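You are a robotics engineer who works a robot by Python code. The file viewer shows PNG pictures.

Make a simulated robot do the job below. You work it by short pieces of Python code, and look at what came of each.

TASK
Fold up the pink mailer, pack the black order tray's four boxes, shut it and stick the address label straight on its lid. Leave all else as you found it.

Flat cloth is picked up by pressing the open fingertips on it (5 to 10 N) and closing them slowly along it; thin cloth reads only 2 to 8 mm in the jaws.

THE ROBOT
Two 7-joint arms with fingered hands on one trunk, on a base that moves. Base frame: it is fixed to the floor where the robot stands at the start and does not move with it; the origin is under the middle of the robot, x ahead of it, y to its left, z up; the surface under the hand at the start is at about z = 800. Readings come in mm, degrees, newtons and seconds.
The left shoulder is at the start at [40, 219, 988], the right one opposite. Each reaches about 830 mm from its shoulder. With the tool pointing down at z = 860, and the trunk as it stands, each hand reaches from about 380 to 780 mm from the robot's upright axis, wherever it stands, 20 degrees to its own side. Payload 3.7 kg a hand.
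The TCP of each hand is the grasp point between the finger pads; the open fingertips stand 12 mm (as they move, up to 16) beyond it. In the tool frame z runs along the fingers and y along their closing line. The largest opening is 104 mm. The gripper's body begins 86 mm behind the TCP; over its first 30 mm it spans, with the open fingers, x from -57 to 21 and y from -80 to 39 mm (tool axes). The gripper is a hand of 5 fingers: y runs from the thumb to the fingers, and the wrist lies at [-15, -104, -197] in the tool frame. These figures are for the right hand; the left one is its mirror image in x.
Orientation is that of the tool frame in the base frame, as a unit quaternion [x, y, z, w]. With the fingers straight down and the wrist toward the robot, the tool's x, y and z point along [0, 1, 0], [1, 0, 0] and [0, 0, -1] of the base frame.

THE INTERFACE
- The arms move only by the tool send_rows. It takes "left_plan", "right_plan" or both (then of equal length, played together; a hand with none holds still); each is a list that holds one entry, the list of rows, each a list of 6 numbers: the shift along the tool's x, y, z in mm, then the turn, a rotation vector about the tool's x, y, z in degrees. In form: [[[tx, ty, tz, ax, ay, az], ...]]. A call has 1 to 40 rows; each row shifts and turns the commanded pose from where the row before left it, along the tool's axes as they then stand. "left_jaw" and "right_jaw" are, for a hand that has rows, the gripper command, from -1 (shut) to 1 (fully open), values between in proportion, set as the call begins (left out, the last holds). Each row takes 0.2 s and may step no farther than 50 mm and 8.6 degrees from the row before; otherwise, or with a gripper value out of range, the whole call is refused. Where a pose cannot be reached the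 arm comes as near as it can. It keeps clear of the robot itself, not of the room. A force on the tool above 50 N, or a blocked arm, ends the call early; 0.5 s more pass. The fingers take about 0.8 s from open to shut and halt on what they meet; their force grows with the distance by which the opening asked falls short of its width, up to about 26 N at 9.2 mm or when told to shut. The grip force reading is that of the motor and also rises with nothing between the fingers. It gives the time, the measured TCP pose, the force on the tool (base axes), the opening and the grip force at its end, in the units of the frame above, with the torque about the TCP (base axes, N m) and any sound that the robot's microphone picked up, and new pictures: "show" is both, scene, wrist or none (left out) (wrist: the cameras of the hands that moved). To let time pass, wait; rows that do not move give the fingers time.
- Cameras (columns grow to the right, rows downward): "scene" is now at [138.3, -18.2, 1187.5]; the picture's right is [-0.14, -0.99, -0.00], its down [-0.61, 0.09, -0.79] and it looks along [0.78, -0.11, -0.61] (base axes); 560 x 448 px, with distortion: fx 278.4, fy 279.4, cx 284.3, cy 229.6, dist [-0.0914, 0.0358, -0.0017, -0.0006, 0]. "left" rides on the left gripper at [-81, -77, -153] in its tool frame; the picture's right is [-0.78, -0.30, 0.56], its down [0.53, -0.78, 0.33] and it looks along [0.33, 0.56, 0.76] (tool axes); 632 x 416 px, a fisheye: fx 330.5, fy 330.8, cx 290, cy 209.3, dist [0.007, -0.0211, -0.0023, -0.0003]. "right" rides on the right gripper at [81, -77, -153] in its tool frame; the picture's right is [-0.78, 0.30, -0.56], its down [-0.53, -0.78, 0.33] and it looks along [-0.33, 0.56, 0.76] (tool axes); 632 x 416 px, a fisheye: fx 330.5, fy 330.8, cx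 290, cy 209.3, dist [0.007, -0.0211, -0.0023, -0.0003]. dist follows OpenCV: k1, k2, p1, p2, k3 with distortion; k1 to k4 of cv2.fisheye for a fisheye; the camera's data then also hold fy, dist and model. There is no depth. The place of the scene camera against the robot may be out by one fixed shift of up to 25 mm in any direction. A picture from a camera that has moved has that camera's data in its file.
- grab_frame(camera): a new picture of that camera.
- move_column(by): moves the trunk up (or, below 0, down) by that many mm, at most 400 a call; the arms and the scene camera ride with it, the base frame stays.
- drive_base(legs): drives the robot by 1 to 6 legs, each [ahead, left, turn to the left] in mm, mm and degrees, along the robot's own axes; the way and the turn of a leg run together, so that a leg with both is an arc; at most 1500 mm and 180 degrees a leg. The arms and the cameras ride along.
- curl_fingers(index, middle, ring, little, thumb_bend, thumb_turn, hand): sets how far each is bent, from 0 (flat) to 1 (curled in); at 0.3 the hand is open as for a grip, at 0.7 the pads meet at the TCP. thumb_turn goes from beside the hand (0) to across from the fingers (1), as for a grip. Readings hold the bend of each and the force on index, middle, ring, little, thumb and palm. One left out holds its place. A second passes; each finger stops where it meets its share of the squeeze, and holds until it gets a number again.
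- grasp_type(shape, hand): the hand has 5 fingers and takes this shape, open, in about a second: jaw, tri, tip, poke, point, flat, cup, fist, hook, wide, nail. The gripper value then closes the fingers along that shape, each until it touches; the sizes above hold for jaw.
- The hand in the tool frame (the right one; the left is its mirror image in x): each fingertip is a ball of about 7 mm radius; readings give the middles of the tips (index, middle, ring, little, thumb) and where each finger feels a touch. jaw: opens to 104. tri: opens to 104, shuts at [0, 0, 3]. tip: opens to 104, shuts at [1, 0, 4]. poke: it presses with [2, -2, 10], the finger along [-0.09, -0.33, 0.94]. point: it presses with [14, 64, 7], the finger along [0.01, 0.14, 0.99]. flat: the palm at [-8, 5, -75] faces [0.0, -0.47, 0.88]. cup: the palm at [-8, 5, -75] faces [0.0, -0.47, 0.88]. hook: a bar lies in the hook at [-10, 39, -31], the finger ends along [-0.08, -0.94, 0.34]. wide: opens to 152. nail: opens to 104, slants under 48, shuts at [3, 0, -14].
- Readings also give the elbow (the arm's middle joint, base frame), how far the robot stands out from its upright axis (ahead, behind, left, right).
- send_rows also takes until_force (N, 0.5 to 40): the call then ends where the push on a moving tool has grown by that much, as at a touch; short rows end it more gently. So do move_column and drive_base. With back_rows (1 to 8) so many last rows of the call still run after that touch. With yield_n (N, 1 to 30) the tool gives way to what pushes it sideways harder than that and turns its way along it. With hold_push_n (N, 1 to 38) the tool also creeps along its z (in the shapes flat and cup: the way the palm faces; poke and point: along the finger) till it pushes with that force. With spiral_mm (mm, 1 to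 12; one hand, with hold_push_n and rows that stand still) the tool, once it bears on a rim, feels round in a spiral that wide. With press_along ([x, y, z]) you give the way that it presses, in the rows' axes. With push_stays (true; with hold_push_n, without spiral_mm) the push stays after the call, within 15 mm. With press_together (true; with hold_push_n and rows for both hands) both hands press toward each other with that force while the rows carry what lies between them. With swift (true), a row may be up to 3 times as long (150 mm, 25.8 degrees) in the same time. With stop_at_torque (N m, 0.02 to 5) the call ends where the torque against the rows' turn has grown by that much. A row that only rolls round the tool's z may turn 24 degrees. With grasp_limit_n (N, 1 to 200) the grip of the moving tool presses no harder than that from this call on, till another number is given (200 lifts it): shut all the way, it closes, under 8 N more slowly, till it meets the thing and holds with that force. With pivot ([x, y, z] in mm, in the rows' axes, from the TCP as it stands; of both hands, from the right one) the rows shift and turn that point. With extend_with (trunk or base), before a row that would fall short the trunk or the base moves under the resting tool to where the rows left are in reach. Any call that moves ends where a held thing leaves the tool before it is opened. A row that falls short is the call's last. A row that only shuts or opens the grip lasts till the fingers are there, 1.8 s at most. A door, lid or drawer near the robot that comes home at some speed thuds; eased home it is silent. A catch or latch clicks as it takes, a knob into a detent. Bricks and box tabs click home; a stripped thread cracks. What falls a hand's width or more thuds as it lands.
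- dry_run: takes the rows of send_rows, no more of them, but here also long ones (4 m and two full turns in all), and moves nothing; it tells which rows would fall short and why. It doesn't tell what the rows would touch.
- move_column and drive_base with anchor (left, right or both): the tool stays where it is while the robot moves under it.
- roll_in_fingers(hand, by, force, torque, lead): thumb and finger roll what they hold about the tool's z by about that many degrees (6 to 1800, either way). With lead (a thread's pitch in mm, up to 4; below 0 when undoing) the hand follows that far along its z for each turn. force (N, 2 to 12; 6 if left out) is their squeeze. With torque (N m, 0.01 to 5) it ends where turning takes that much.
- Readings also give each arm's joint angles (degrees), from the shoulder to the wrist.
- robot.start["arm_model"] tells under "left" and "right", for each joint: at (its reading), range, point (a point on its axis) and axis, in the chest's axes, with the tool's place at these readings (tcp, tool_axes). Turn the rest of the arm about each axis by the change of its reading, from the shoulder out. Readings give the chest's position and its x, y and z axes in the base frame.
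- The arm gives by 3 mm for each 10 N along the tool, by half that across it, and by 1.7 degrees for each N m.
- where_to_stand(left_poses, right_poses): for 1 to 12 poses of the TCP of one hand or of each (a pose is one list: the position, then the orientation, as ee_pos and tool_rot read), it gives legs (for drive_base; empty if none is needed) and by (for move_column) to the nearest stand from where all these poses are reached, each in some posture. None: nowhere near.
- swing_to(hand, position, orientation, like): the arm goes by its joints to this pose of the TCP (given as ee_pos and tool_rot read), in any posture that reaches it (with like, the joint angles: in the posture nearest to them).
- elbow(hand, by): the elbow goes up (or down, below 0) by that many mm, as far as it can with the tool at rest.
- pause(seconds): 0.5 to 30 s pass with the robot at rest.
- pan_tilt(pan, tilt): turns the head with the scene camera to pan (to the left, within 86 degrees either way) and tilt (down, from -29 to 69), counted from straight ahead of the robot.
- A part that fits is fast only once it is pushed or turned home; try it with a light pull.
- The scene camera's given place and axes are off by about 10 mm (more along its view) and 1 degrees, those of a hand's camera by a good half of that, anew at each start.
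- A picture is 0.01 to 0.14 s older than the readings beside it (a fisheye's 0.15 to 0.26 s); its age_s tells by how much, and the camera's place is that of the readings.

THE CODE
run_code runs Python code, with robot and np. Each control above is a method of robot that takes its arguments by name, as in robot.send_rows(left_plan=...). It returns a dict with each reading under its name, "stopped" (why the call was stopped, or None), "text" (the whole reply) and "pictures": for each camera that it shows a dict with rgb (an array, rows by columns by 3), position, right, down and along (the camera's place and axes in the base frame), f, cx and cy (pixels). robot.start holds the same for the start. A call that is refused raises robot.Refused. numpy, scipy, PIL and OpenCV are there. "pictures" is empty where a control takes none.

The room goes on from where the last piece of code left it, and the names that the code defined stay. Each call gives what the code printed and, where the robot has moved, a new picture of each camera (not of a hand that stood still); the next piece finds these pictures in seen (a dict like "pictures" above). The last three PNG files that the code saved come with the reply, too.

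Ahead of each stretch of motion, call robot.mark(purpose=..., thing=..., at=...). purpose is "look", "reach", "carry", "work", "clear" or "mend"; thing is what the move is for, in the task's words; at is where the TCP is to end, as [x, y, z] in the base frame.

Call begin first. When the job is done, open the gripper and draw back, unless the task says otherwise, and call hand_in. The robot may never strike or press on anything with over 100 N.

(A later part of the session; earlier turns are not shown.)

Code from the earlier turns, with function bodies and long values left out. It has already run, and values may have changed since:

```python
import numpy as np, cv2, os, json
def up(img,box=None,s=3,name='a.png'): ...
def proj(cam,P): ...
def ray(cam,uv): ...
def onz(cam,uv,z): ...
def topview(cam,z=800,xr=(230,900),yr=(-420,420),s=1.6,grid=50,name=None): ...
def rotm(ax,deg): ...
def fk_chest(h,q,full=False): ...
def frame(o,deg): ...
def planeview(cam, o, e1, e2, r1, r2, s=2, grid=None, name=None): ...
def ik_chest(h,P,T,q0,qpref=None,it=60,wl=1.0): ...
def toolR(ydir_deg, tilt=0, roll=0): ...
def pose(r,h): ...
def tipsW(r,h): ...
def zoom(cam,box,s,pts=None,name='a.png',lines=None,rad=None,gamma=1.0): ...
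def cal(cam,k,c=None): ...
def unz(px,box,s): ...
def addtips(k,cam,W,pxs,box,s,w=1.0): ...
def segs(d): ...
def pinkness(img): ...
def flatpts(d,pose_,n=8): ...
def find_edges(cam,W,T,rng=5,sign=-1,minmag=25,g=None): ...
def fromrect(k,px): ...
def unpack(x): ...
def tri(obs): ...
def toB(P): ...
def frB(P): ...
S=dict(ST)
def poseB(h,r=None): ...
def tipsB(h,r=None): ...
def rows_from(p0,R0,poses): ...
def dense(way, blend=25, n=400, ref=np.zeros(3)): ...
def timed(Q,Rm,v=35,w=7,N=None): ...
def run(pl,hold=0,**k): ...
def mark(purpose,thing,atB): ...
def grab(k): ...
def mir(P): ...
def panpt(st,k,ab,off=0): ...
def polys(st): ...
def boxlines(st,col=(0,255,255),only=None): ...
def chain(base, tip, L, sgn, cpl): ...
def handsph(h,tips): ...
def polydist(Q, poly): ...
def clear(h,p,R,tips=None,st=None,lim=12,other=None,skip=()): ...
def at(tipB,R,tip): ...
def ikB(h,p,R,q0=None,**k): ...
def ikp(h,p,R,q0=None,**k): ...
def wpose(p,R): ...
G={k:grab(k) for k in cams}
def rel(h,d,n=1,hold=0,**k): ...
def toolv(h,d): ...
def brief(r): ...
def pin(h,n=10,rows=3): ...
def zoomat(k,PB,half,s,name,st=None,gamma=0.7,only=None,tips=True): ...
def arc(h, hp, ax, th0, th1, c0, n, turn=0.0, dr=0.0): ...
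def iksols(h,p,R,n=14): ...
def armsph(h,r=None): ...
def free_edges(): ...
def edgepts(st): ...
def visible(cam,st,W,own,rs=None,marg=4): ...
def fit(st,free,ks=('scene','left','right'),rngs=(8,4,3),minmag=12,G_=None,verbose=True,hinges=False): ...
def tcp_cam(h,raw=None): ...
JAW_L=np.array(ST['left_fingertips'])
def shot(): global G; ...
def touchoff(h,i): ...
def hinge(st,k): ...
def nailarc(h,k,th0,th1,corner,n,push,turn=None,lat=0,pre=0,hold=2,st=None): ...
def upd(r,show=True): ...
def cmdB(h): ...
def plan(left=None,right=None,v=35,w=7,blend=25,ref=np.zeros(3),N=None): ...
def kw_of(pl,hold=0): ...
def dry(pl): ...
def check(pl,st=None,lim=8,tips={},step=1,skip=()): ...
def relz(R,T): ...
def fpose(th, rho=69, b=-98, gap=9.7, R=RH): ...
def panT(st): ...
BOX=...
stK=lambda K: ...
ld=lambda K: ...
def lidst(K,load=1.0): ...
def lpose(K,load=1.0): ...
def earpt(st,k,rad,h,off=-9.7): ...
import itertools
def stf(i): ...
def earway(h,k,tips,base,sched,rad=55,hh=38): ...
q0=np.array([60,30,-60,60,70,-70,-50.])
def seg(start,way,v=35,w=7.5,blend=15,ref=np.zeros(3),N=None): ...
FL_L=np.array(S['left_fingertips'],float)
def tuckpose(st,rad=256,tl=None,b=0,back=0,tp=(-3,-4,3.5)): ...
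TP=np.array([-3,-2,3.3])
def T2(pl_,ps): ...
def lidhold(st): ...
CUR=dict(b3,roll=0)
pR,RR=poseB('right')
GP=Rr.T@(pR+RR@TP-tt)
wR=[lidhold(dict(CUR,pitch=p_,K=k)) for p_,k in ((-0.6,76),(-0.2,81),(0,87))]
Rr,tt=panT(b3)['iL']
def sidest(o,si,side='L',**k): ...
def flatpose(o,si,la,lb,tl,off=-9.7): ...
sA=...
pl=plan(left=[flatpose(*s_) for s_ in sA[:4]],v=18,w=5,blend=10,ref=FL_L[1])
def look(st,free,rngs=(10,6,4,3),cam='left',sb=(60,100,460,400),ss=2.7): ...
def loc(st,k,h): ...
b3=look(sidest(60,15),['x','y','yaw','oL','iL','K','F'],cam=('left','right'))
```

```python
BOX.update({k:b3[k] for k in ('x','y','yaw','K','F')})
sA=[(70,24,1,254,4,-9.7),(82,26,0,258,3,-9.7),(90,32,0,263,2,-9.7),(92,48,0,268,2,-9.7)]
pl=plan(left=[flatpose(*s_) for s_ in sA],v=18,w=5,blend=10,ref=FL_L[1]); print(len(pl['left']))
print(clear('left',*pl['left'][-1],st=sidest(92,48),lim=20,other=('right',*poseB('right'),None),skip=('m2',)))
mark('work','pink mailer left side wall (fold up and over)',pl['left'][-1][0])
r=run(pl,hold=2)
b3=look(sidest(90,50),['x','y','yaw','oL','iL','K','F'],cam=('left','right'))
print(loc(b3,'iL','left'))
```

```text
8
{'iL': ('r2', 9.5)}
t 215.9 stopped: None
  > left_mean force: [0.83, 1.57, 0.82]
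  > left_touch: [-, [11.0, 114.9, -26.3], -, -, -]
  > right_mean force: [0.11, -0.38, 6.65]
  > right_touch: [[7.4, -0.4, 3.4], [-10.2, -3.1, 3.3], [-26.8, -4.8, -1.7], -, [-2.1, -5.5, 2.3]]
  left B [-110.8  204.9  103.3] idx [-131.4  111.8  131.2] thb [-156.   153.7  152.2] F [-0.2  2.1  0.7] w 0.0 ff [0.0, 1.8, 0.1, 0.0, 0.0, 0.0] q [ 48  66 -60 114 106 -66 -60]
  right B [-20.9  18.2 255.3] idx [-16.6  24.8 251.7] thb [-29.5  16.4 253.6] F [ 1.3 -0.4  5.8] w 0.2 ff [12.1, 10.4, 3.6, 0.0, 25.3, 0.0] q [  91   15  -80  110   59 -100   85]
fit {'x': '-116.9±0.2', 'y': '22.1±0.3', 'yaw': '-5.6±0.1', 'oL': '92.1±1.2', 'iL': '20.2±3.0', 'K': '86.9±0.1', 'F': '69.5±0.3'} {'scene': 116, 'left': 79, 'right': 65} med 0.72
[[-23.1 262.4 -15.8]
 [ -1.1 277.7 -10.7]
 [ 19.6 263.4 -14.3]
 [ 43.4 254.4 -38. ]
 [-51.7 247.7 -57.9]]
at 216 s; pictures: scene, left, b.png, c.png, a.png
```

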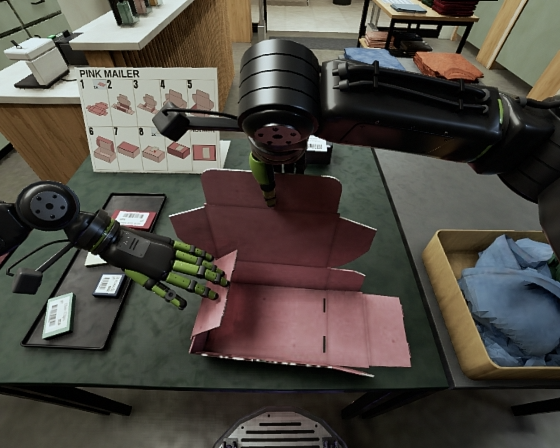

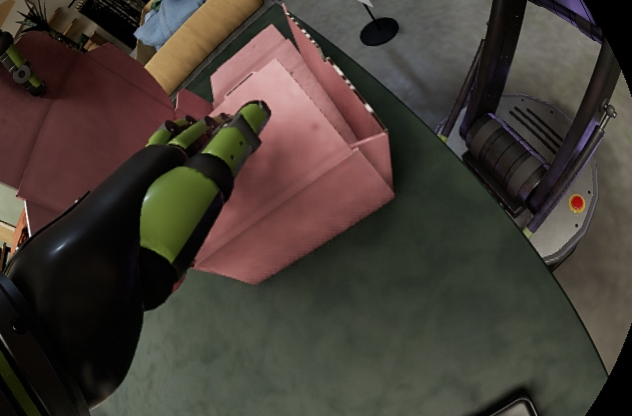

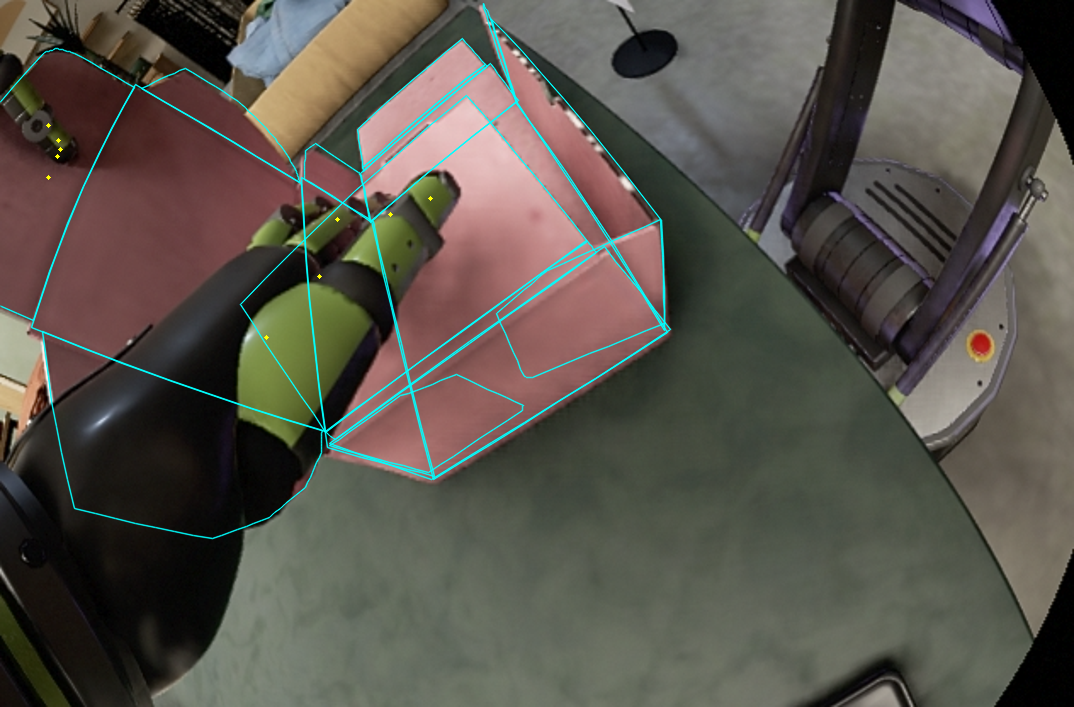

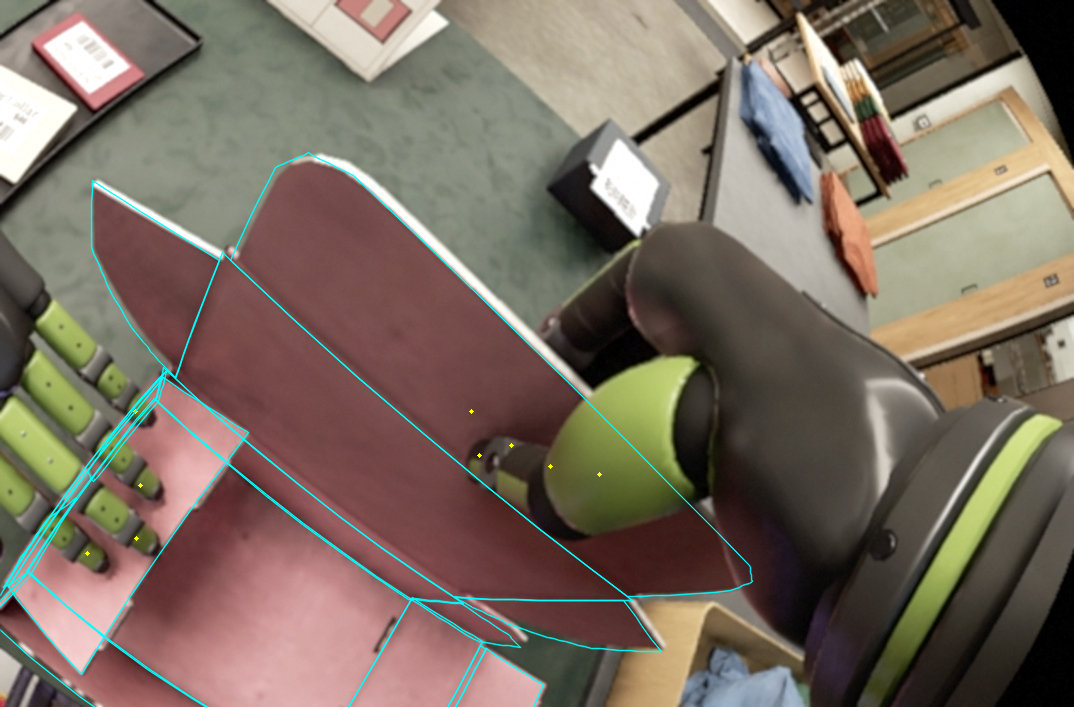

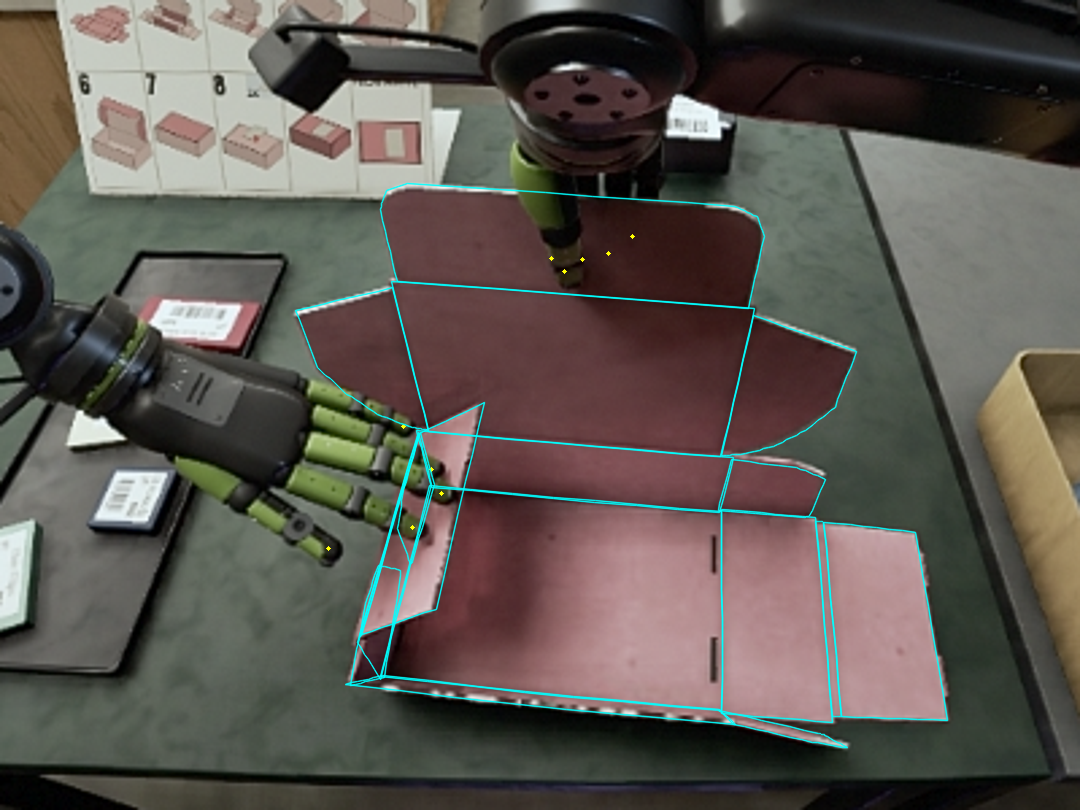

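```python
BOX.update({k:b3[k] for k in ('x','y','yaw','K','F')})
mark('work','pink mailer left side wall (roll the inner wall over)',panpt(BOX,'base',(-15,119),32))
r=upd(robot.grasp_type(shape='jaw',hand='left'))
print(np.round(S['left_fingertips'],1))
b3=look(sidest(85,28),['x','y','yaw','oL','iL','K','F'],cam=('left','right'))
print(loc(b3,'iL','left')); print(loc(b3,'base','left'))
```

```text
t 216.8 stopped: None
  > left_touch: [-, [11.0, 72.9, 8.0], -, -, -]
  > right_touch: [[8.6, 0.3, 3.7], [-11.1, -2.7, 3.2], [-27.0, -5.4, -2.3], -, [-1.3, -4.6, 1.5]]
  left B [-111.2  204.9  104.2] idx [-123.4  147.2  103.6] thb [-115.9  257.4   97.6] F [-1.  -0.1  4.8] w 99.8 ff [0.0, 4.8, 0.1, 0.0, 0.0, 0.1] q [ 48  67 -60 114 106 -66 -61]
  right B [-20.9  17.7 255.3] idx [-17.7  26.1 252.5] thb [-30.2  17.3 253.6] F [ 0.7 -1.1  6.7] w 0.2 ff [13.9, 9.3, 3.4, 0.0, 26.0, 0.0] q [  91   15  -80  110   59 -100   85]
[[ -6.3  58.6   3. ]
 [ 11.2  70.5   1.9]
 [ 28.1  62.9  -0.7]
 [ 45.4  61.7 -21.6]
 [-10.  -52.    4.5]]
fit {'x': '-116.7±0.4', 'y': '22.4±0.3', 'yaw': '-5.6±0.1', 'oL': '95.5±1.3', 'iL': '0.9±3.0', 'K': '87.2±0.1', 'F': '70.1±0.4'} {'scene': 119, 'left': 59, 'right': 59} med 0.78
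[[ -18.9  223.6  -17.1]
 [  -1.4  229.2   -6.5]
 [  15.5  228.7  -14.5]
 [  32.9  247.5  -23.6]
 [ -22.2  179.7 -118.6]]
[[-18.9 123.5 103.6]
 [ -1.4 111.6 105.2]
 [ 15.5 119.3 107.4]
 [ 32.9 121.3 128.2]
 [-22.2 234.   97.6]]
at 217 s; pictures: scene, left, b.png, c.png, a.png
```

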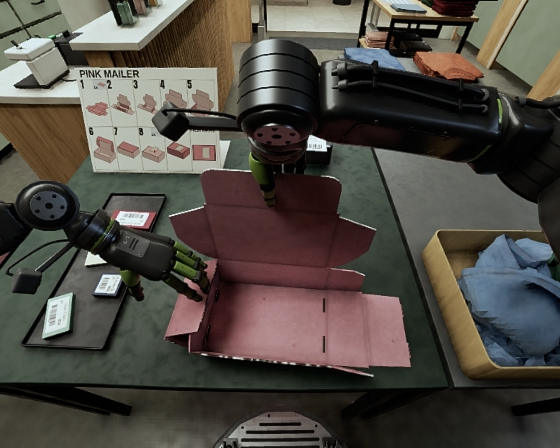

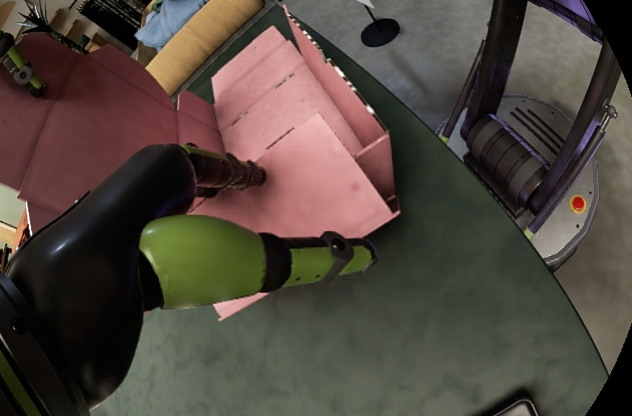

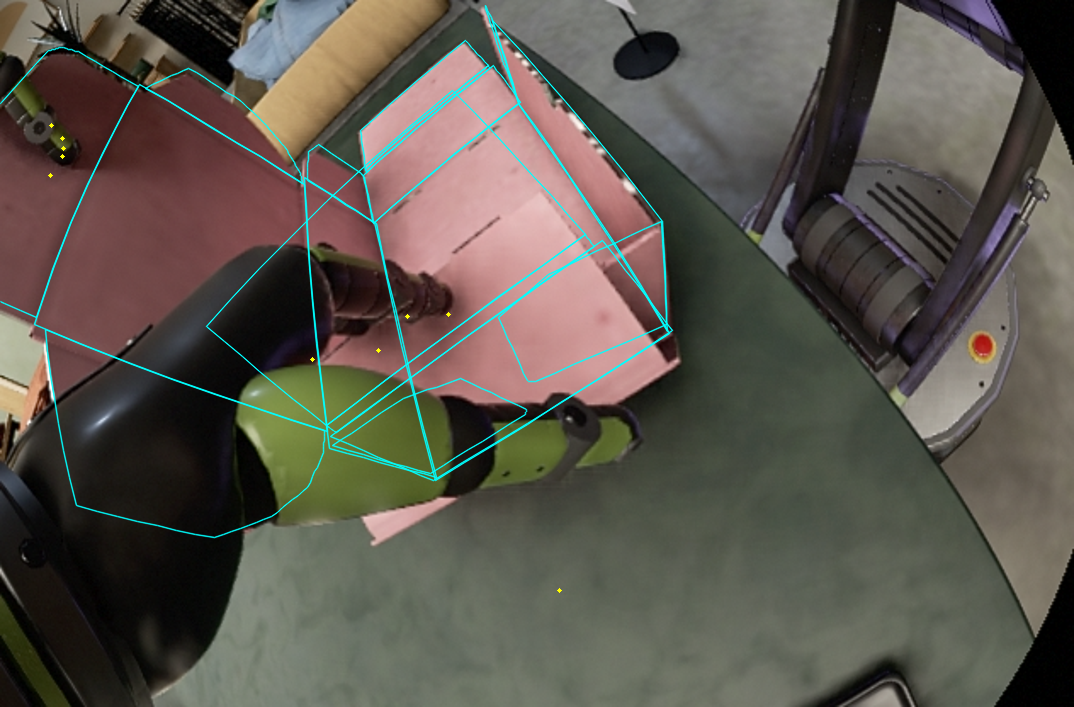

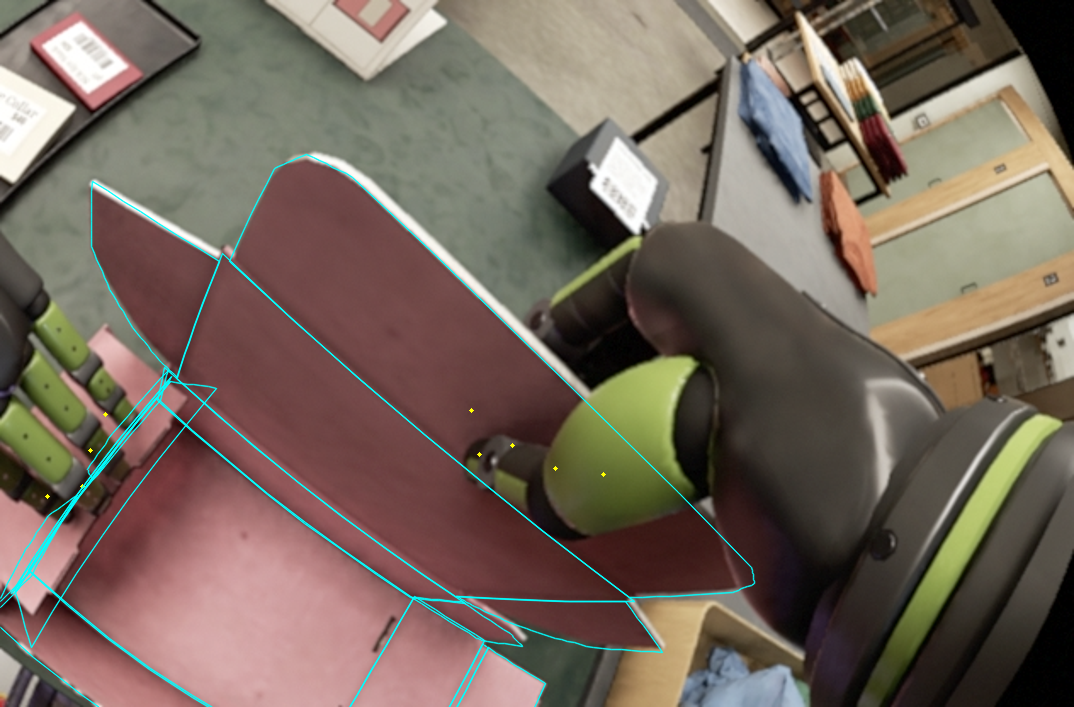

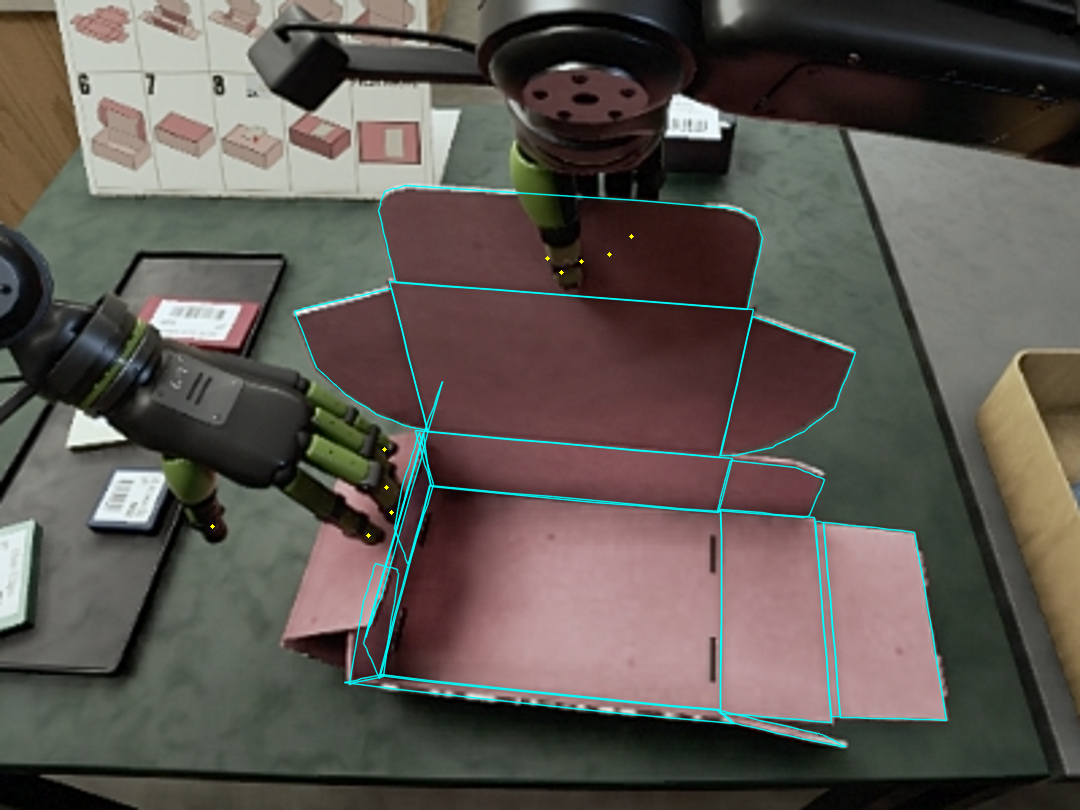

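```python
res=[]
for o,si in ((50,105),(55,95),(45,115),(60,90)):
    b=fit(dict(BOX,oL=o,sL=si/2,iL=si/2,eKL=80,eFL=84),['oL','iL','sL'],rngs=(12,8,5,3)); res.append(b)
b3=look(res[0],['oL','iL','sL','F'],rngs=(4,3),cam=('left','right'))
print(loc(b3,'iL','left')); Rb_,tb_=panT(b3)['base']
for nm,k,ab in (('c2','oL',(0,201.7)),('c3','iL',(0,208.3)),('edge','iL',(0,285)),('earF top','eFL',(-152.2,170.4)),('earF top2','eFL',(-139.6,195.5)),('earK top','eKL',(152.2,170.4))): print(nm,np.round((panpt(b3,k,ab)-tb_)@Rb_,1))
```

```text
fit {'oL': '52.8±1.1', 'iL': '48.0±12.3', 'sL': '57.2±11.2'} {'scene': 113, 'left': 75, 'right': 65} med 0.81
fit {'oL': '53.4±1.4', 'iL': '47.3±13.2', 'sL': '57.3±12.5'} {'scene': 113, 'left': 74, 'right': 66} med 0.82
fit {'oL': '43.4±1.6', 'iL': '50.0±13.3', 'sL': '61.2±12.6'} {'scene': 120, 'left': 72, 'right': 61} med 0.80
fit {'oL': '53.4±1.4', 'iL': '45.3±14.4', 'sL': '59.1±13.6'} {'scene': 113, 'left': 74, 'right': 66} med 0.82
fit {'oL': '52.6±1.1', 'iL': '44.0±12.3', 'sL': '61.8±11.1', 'F': '69.9±0.3'} {'scene': 112, 'left': 74, 'right': 68} med 0.82
[[-18.6 262.8 -18. ]
 [ -1.2 274.4 -15.1]
 [ 15.8 268.2 -20. ]
 [ 33.1 274.  -40. ]
 [-21.8 157.9 -53.1]]
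c2 [ -0.  170.2  62.1]
c3 [ -0.  167.8  66.8]
edge [-0.  96.5 95.1]
earF top [-57.1 124.5  85. ]
earF top2 [-29.3 127.1  81.7]
earK top [ 33.5 128.   74.8]
at 217 s; pictures: b.png, c.png, a.png
```

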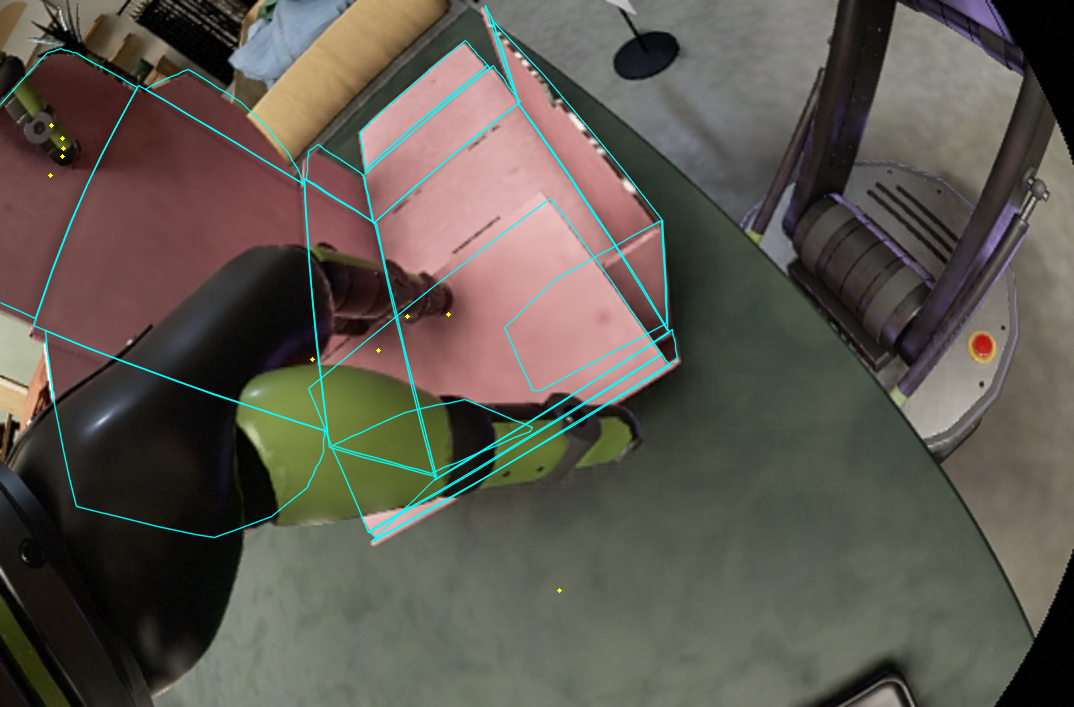

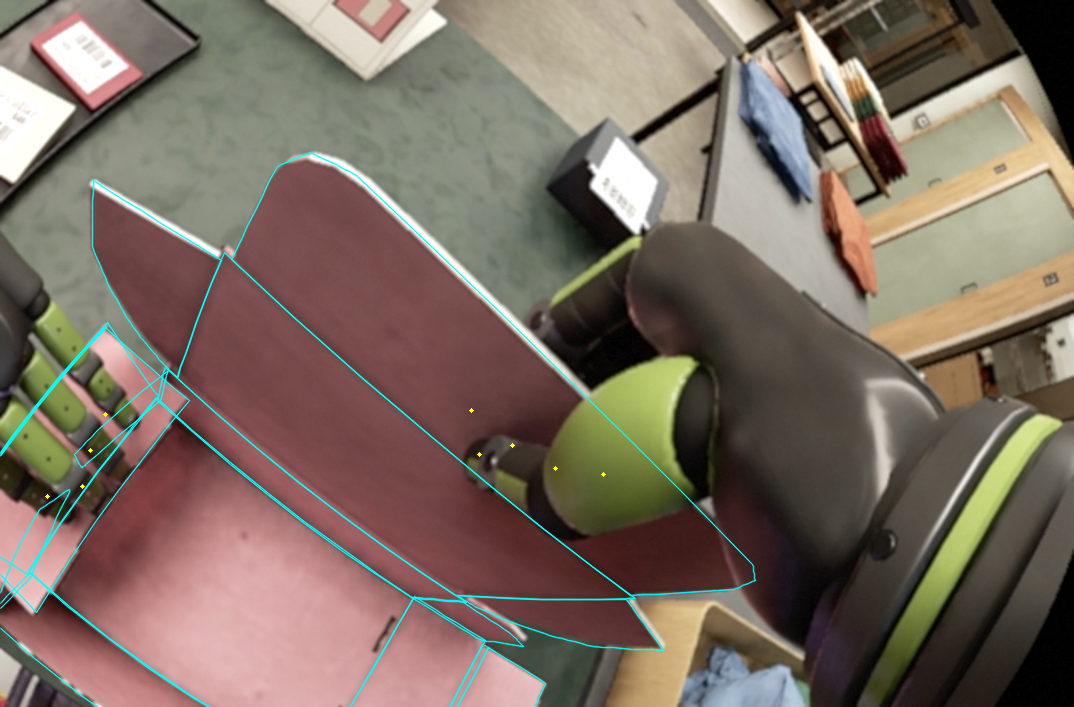

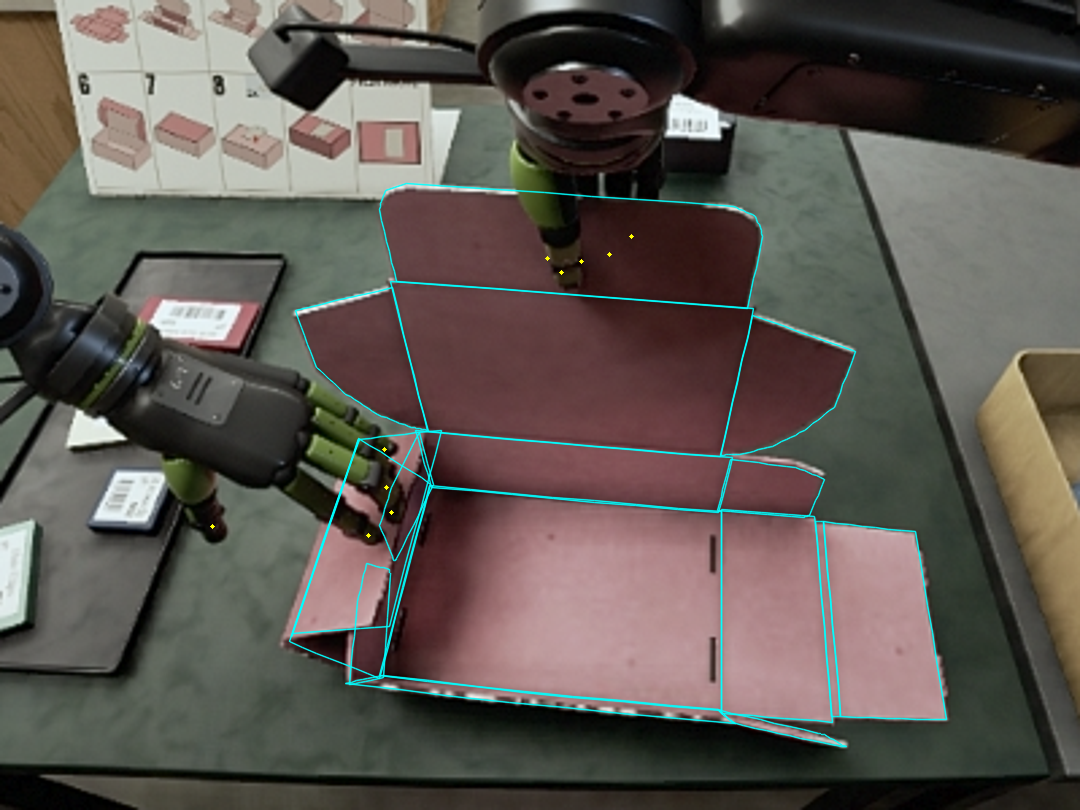

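```python
JL=np.array(JAW_L,float); print(np.round(JL,1))
def bl2B(abz): return panpt(BOX,'base',abz[:2],abz[2])
def jawpose(b,z,tl,a=-2,tip=None): return at(bl2B((a,b,z)),toolR(BOX['yaw']-90,tl),JL[1] if tip is None else tip)
w=[jawpose(130,118,8),jawpose(118,122,15),jawpose(102,116,23),jawpose(88,103,29)]
pl=plan(left=w,v=14,w=5,blend=6,ref=JL[1]); print(len(pl['left']))
st_=dict(BOX,oL=75,sL=45,iL=45,eKL=85,eFL=85)
print(clear('left',*w[-1],tips=JL,st=st_,lim=25,other=('right',*poseB('right'),None))); dry(pl)
mark('work','pink mailer left side wall (roll the inner wall over)',w[-1][0])
r=run(pl,hold=2)
b3=look(st_,['oL','iL','F'],rngs=(14,8,5,3),cam=('left','right'))
print(loc(b3,'iL','left')); print(loc(b3,'base','left'))
```

```text
[[ -6.2  57.6   3.6]
 [ 10.8  58.8   4.2]
 [ 28.4  60.6   0.7]
 [ 43.1  57.4 -19.4]
 [  0.1 -58.6   2.7]]
8
{'iL': ('m2', 0.2)}
dry: every row is in reach []
t 219.3 stopped: None
  > left_mean force: [-0.21, -0.47, 3.64]
  > left_touch: [[-6.2, 57.6, 9.5], [12.0, 61.4, 10.3], -, -, -]
  > right_mean force: [0.66, -0.08, 7.05]
  > right_touch: [[6.4, 0.3, 2.5], [-11.6, -2.1, 2.2], [-26.6, -5.7, -2.4], -, [-0.5, -5.0, 1.1]]
  left B [-116.2  163.7   80.8] idx [-127.   112.9  106.3] thb [-111.8  213.5   49.7] F [ 0.2 -1.3  4.5] w 97.6 ff [2.0, 2.6, 0.0, 0.0, 0.1, 0.1] q [ 34  64 -56 102 134 -59 -91]
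  right B [-20.9  17.9 255.2] idx [-17.8  23.9 252.3] thb [-29.4  15.9 254.3] F [ 1.6 -0.3  7.2] w 0.2 ff [12.1, 10.3, 3.6, 0.0, 25.4, 0.0] q [  91   15  -80  110   59 -100   85]
fit {'oL': '65.1±1.0', 'iL': '55.2±2.3', 'F': '70.5±0.2'} {'scene': 117, 'left': 65, 'right': 67} med 0.69
[[-18.9 278.3 -13.2]
 [ -1.6 282.2 -13.9]
 [ 13.9 278.7 -16.3]
 [ 30.4 272.7 -35.9]
 [-13.5 165.7  15.9]]
[[-18.9  89.4 106.3]
 [ -1.6  85.9 108. ]
 [ 13.9  89.8 109.4]
 [ 30.4 100.6 126.8]
 [-13.5 191.   49.7]]
at 219 s; pictures: scene, left, b.png, c.png, a.png
```

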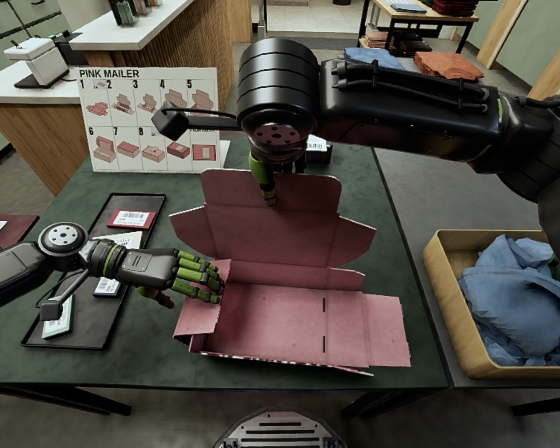

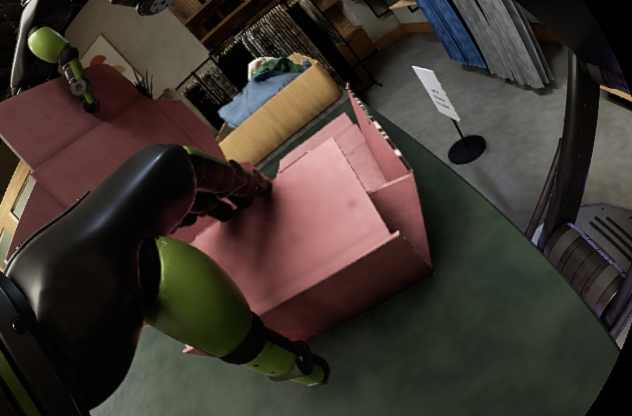

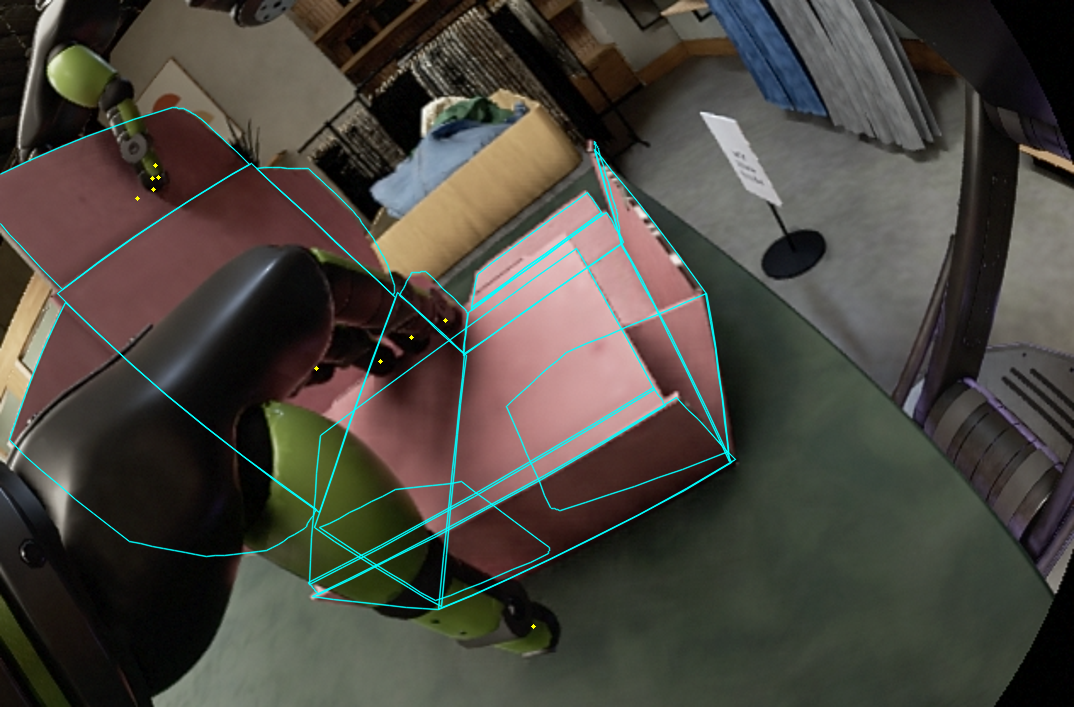

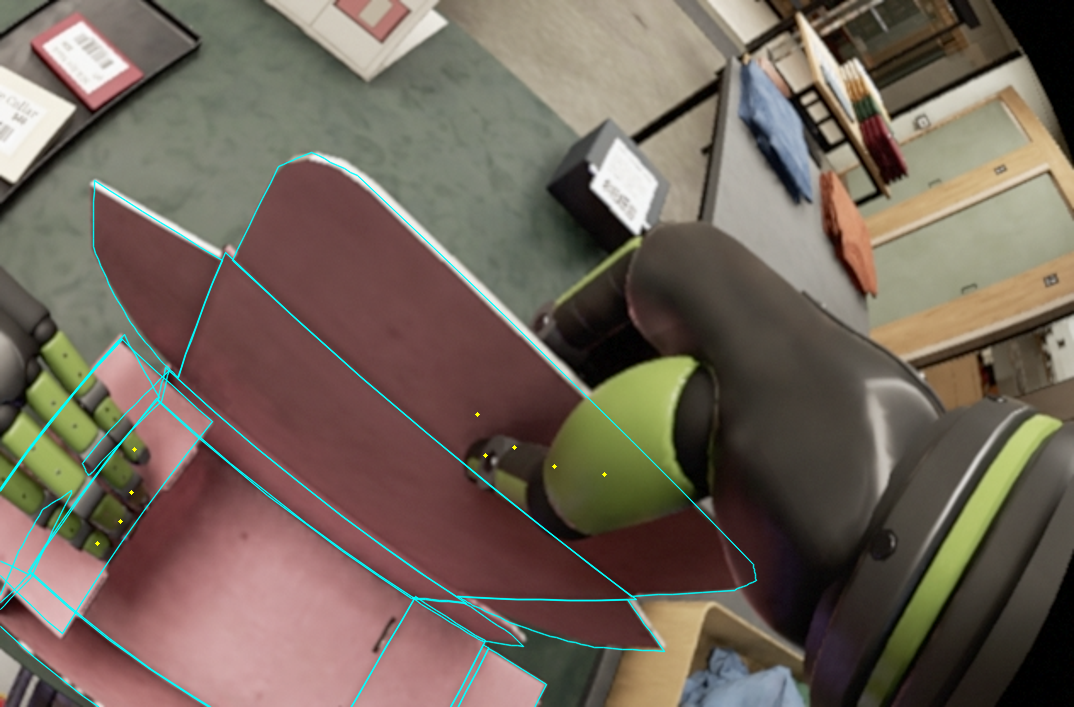

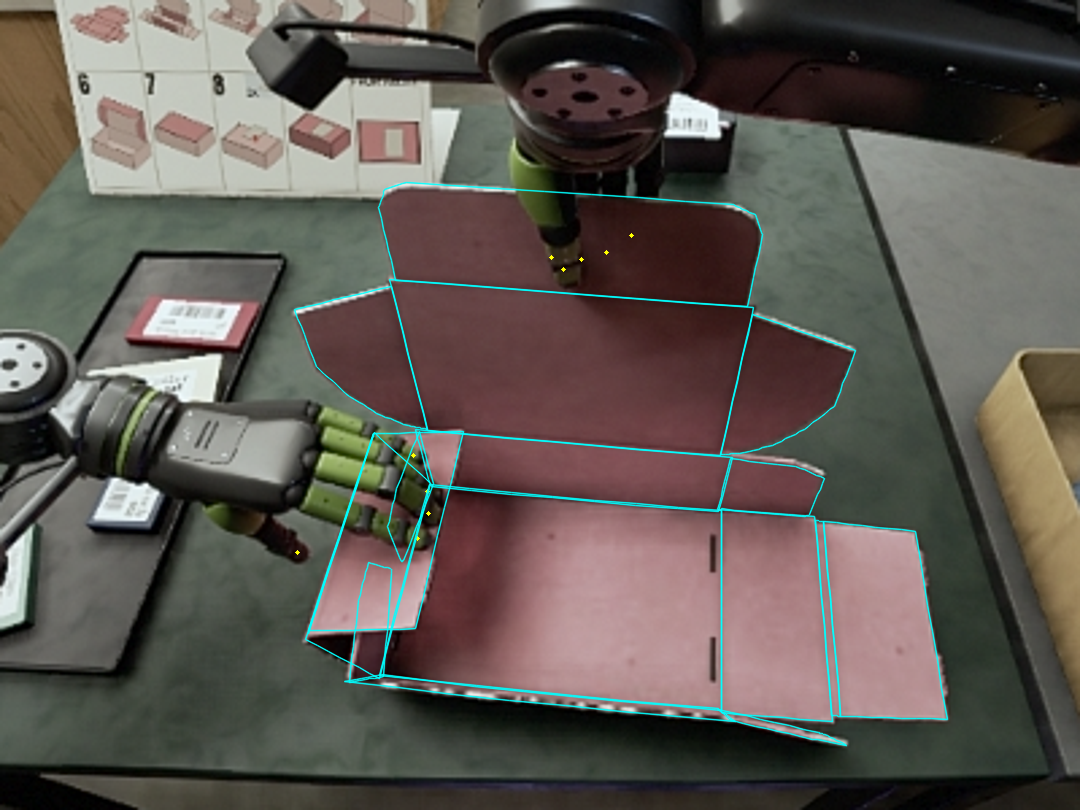

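```python
b4=fit(dict(b3,sL=50,iL=50),['oL','iL','F','eFL','x','y','yaw'],rngs=(4,3))
zoom(G['left'],(280,110,470,300),5.5,None,'b.png',boxlines(b4,only=('F','eFL','iL','oL')),gamma=0.7)
zoom(G['left'],(280,110,470,300),5.5,None,'c.png',None,gamma=0.7)
JLn=np.array(S['left_fingertips'],float); print(np.round(JLn,1))
ST=dict(b4)
def hp(a,b,z,hd,tl,ro,i=1): return at(bl2B((a,b,z)),toolR(BOX['yaw']+hd,tl,ro),JLn[i])
def tl_(p,R): 
    Rr,tt=panT(BOX)['base']; return np.round((JLn@R.T+p-tt)@Rr).astype(int).tolist()
for hd,tl,ro in itertools.product((-12,-22),(20,28),(0,-15,-30,15,30)):
    p,R=hp(-15,98,103,hd,tl,ro); q,e,ea,pts=ikB('left',p,R,S['left_joint angles'])
    print(hd,tl,ro,np.round(q).astype(int),round(e,1),'wr',np.round(pts[5]),tl_(p,R))
```

```text
fit {'oL': '65.5±0.8', 'iL': '47.6±1.9', 'F': '71.1±0.3', 'eFL': '84.7±2.9', 'x': '-117.8±0.2', 'y': '22.0±0.3', 'yaw': '-5.5±0.1'} {'scene': 119, 'left': 66, 'right': 65} med 0.58
[[ -5.9  57.5   3. ]
 [ 11.4  61.4   3.3]
 [ 26.9  58.7   0.2]
 [ 43.5  57.8 -20.2]
 [ -0.4 -58.8   2.7]]
-12 20 0 [  19   62  -81  144  153   74 -104] 64.2 wr [-317.  202.  198.] [[-22, 82, 102], [-15, 98, 103], [-15, 114, 105], [-19, 132, 124], [-128, 110, 62]]
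-12 20 -15 [ 29  71 -89 144 153  58 -83] 55.7 wr [-309.  238.  202.] [[-22, 82, 106], [-15, 98, 103], [-15, 114, 101], [-19, 136, 115], [-130, 100, 67]]
-12 20 -30 [ 27  77 -87 144 145  41 -61] 21.8 wr [-310.  261.  205.] [[-22, 84, 111], [-15, 98, 103], [-16, 113, 97], [-18, 138, 105], [-132, 92, 74]]
-12 20 15 [-26  32 -38 144 -32 -67  26] 53.0 wr [-339.  158.  196.] [[-22, 83, 98], [-15, 98, 103], [-16, 113, 109], [-21, 125, 131], [-126, 121, 61]]
-12 20 30 [-23  28 -47 144 -48 -72  18] 21.6 wr [-353.  126.  203.] [[-22, 85, 93], [-15, 98, 103], [-16, 111, 112], [-23, 117, 137], [-124, 131, 62]]
-12 28 0 [   7   61  -75  144  136   67 -100] 27.1 wr [-345.  201.  185.] [[-22, 82, 101], [-15, 98, 103], [-16, 114, 104], [-22, 132, 122], [-122, 109, 47]]
-12 28 -15 [  6  67 -74 144 135  55 -80] 19.4 wr [-339.  225.  187.] [[-22, 82, 106], [-15, 98, 103], [-16, 114, 100], [-21, 136, 113], [-124, 95, 52]]
-12 28 -30 [  3  71 -69 144 129  44 -58] 0.0 wr [-336.  244.  187.] [[-22, 83, 110], [-15, 98, 103], [-16, 113, 97], [-21, 137, 103], [-127, 83, 60]]
-12 28 15 [   3   54  -74  144  132   75 -119] 19.4 wr [-355.  174.  186.] [[-22, 83, 97], [-15, 98, 103], [-16, 113, 108], [-23, 126, 130], [-118, 123, 46]]
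-12 28 30 [   1   47  -75  144  125   81 -135] 1.4 wr [-365.  149.  189.] [[-21, 85, 93], [-15, 98, 103], [-16, 111, 112], [-25, 119, 136], [-115, 137, 49]]
-22 20 0 [ 36  72 -95 144 155  58 -99] 58.6 wr [-302.  243.  207.] [[-25, 83, 102], [-15, 98, 103], [-13, 114, 105], [-14, 132, 124], [-124, 129, 62]]
-22 20 -15 [ 43  78 -98 144 155  40 -82] 30.6 wr [-295.  267.  217.] [[-25, 84, 106], [-15, 98, 103], [-13, 114, 101], [-12, 136, 115], [-128, 120, 67]]
-22 20 -30 [ 40  82 -94 142 145  24 -59] 0.0 wr [-289.  286.  215.] [[-24, 85, 111], [-15, 98, 103], [-13, 113, 97], [-11, 138, 105], [-131, 112, 74]]
-22 20 15 [-25  46 -33 144 -20 -58  29] 63.5 wr [-325.  206.  193.] [[-25, 84, 98], [-15, 98, 103], [-13, 113, 109], [-16, 126, 131], [-120, 140, 61]]
-22 20 30 [-21  42 -45 144 -38 -65  21] 42.3 wr [-344.  170.  190.] [[-24, 86, 93], [-15, 98, 103], [-14, 111, 112], [-19, 118, 137], [-116, 150, 62]]
-22 28 0 [ 17  72 -82 144 137  52 -93] 19.2 wr [-329.  240.  192.] [[-25, 83, 101], [-15, 98, 103], [-13, 114, 104], [-16, 133, 122], [-118, 127, 47]]
-22 28 -15 [ 14  76 -77 144 135  40 -74] 0.0 wr [-322.  258.  198.] [[-25, 83, 106], [-15, 98, 103], [-13, 114, 100], [-15, 137, 113], [-123, 114, 52]]
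-22 28 -30 [  6  78 -67 140 125  29 -49] 0.0 wr [-311.  279.  187.] [[-24, 85, 110], [-15, 98, 103], [-13, 113, 97], [-14, 138, 103], [-128, 102, 60]]
-22 28 15 [  14   66  -82  144  135   63 -111] 22.6 wr [-341.  217.  186.] [[-24, 84, 97], [-15, 98, 103], [-13, 113, 108], [-18, 127, 130], [-113, 141, 46]]
-22 28 30 [  11   59  -83  144  129   71 -127] 11.2 wr [-355.  193.  183.] [[-24, 86, 93], [-15, 98, 103], [-14, 111, 112], [-21, 120, 136], [-107, 154, 49]]
at 219 s; pictures: b.png, c.png
```

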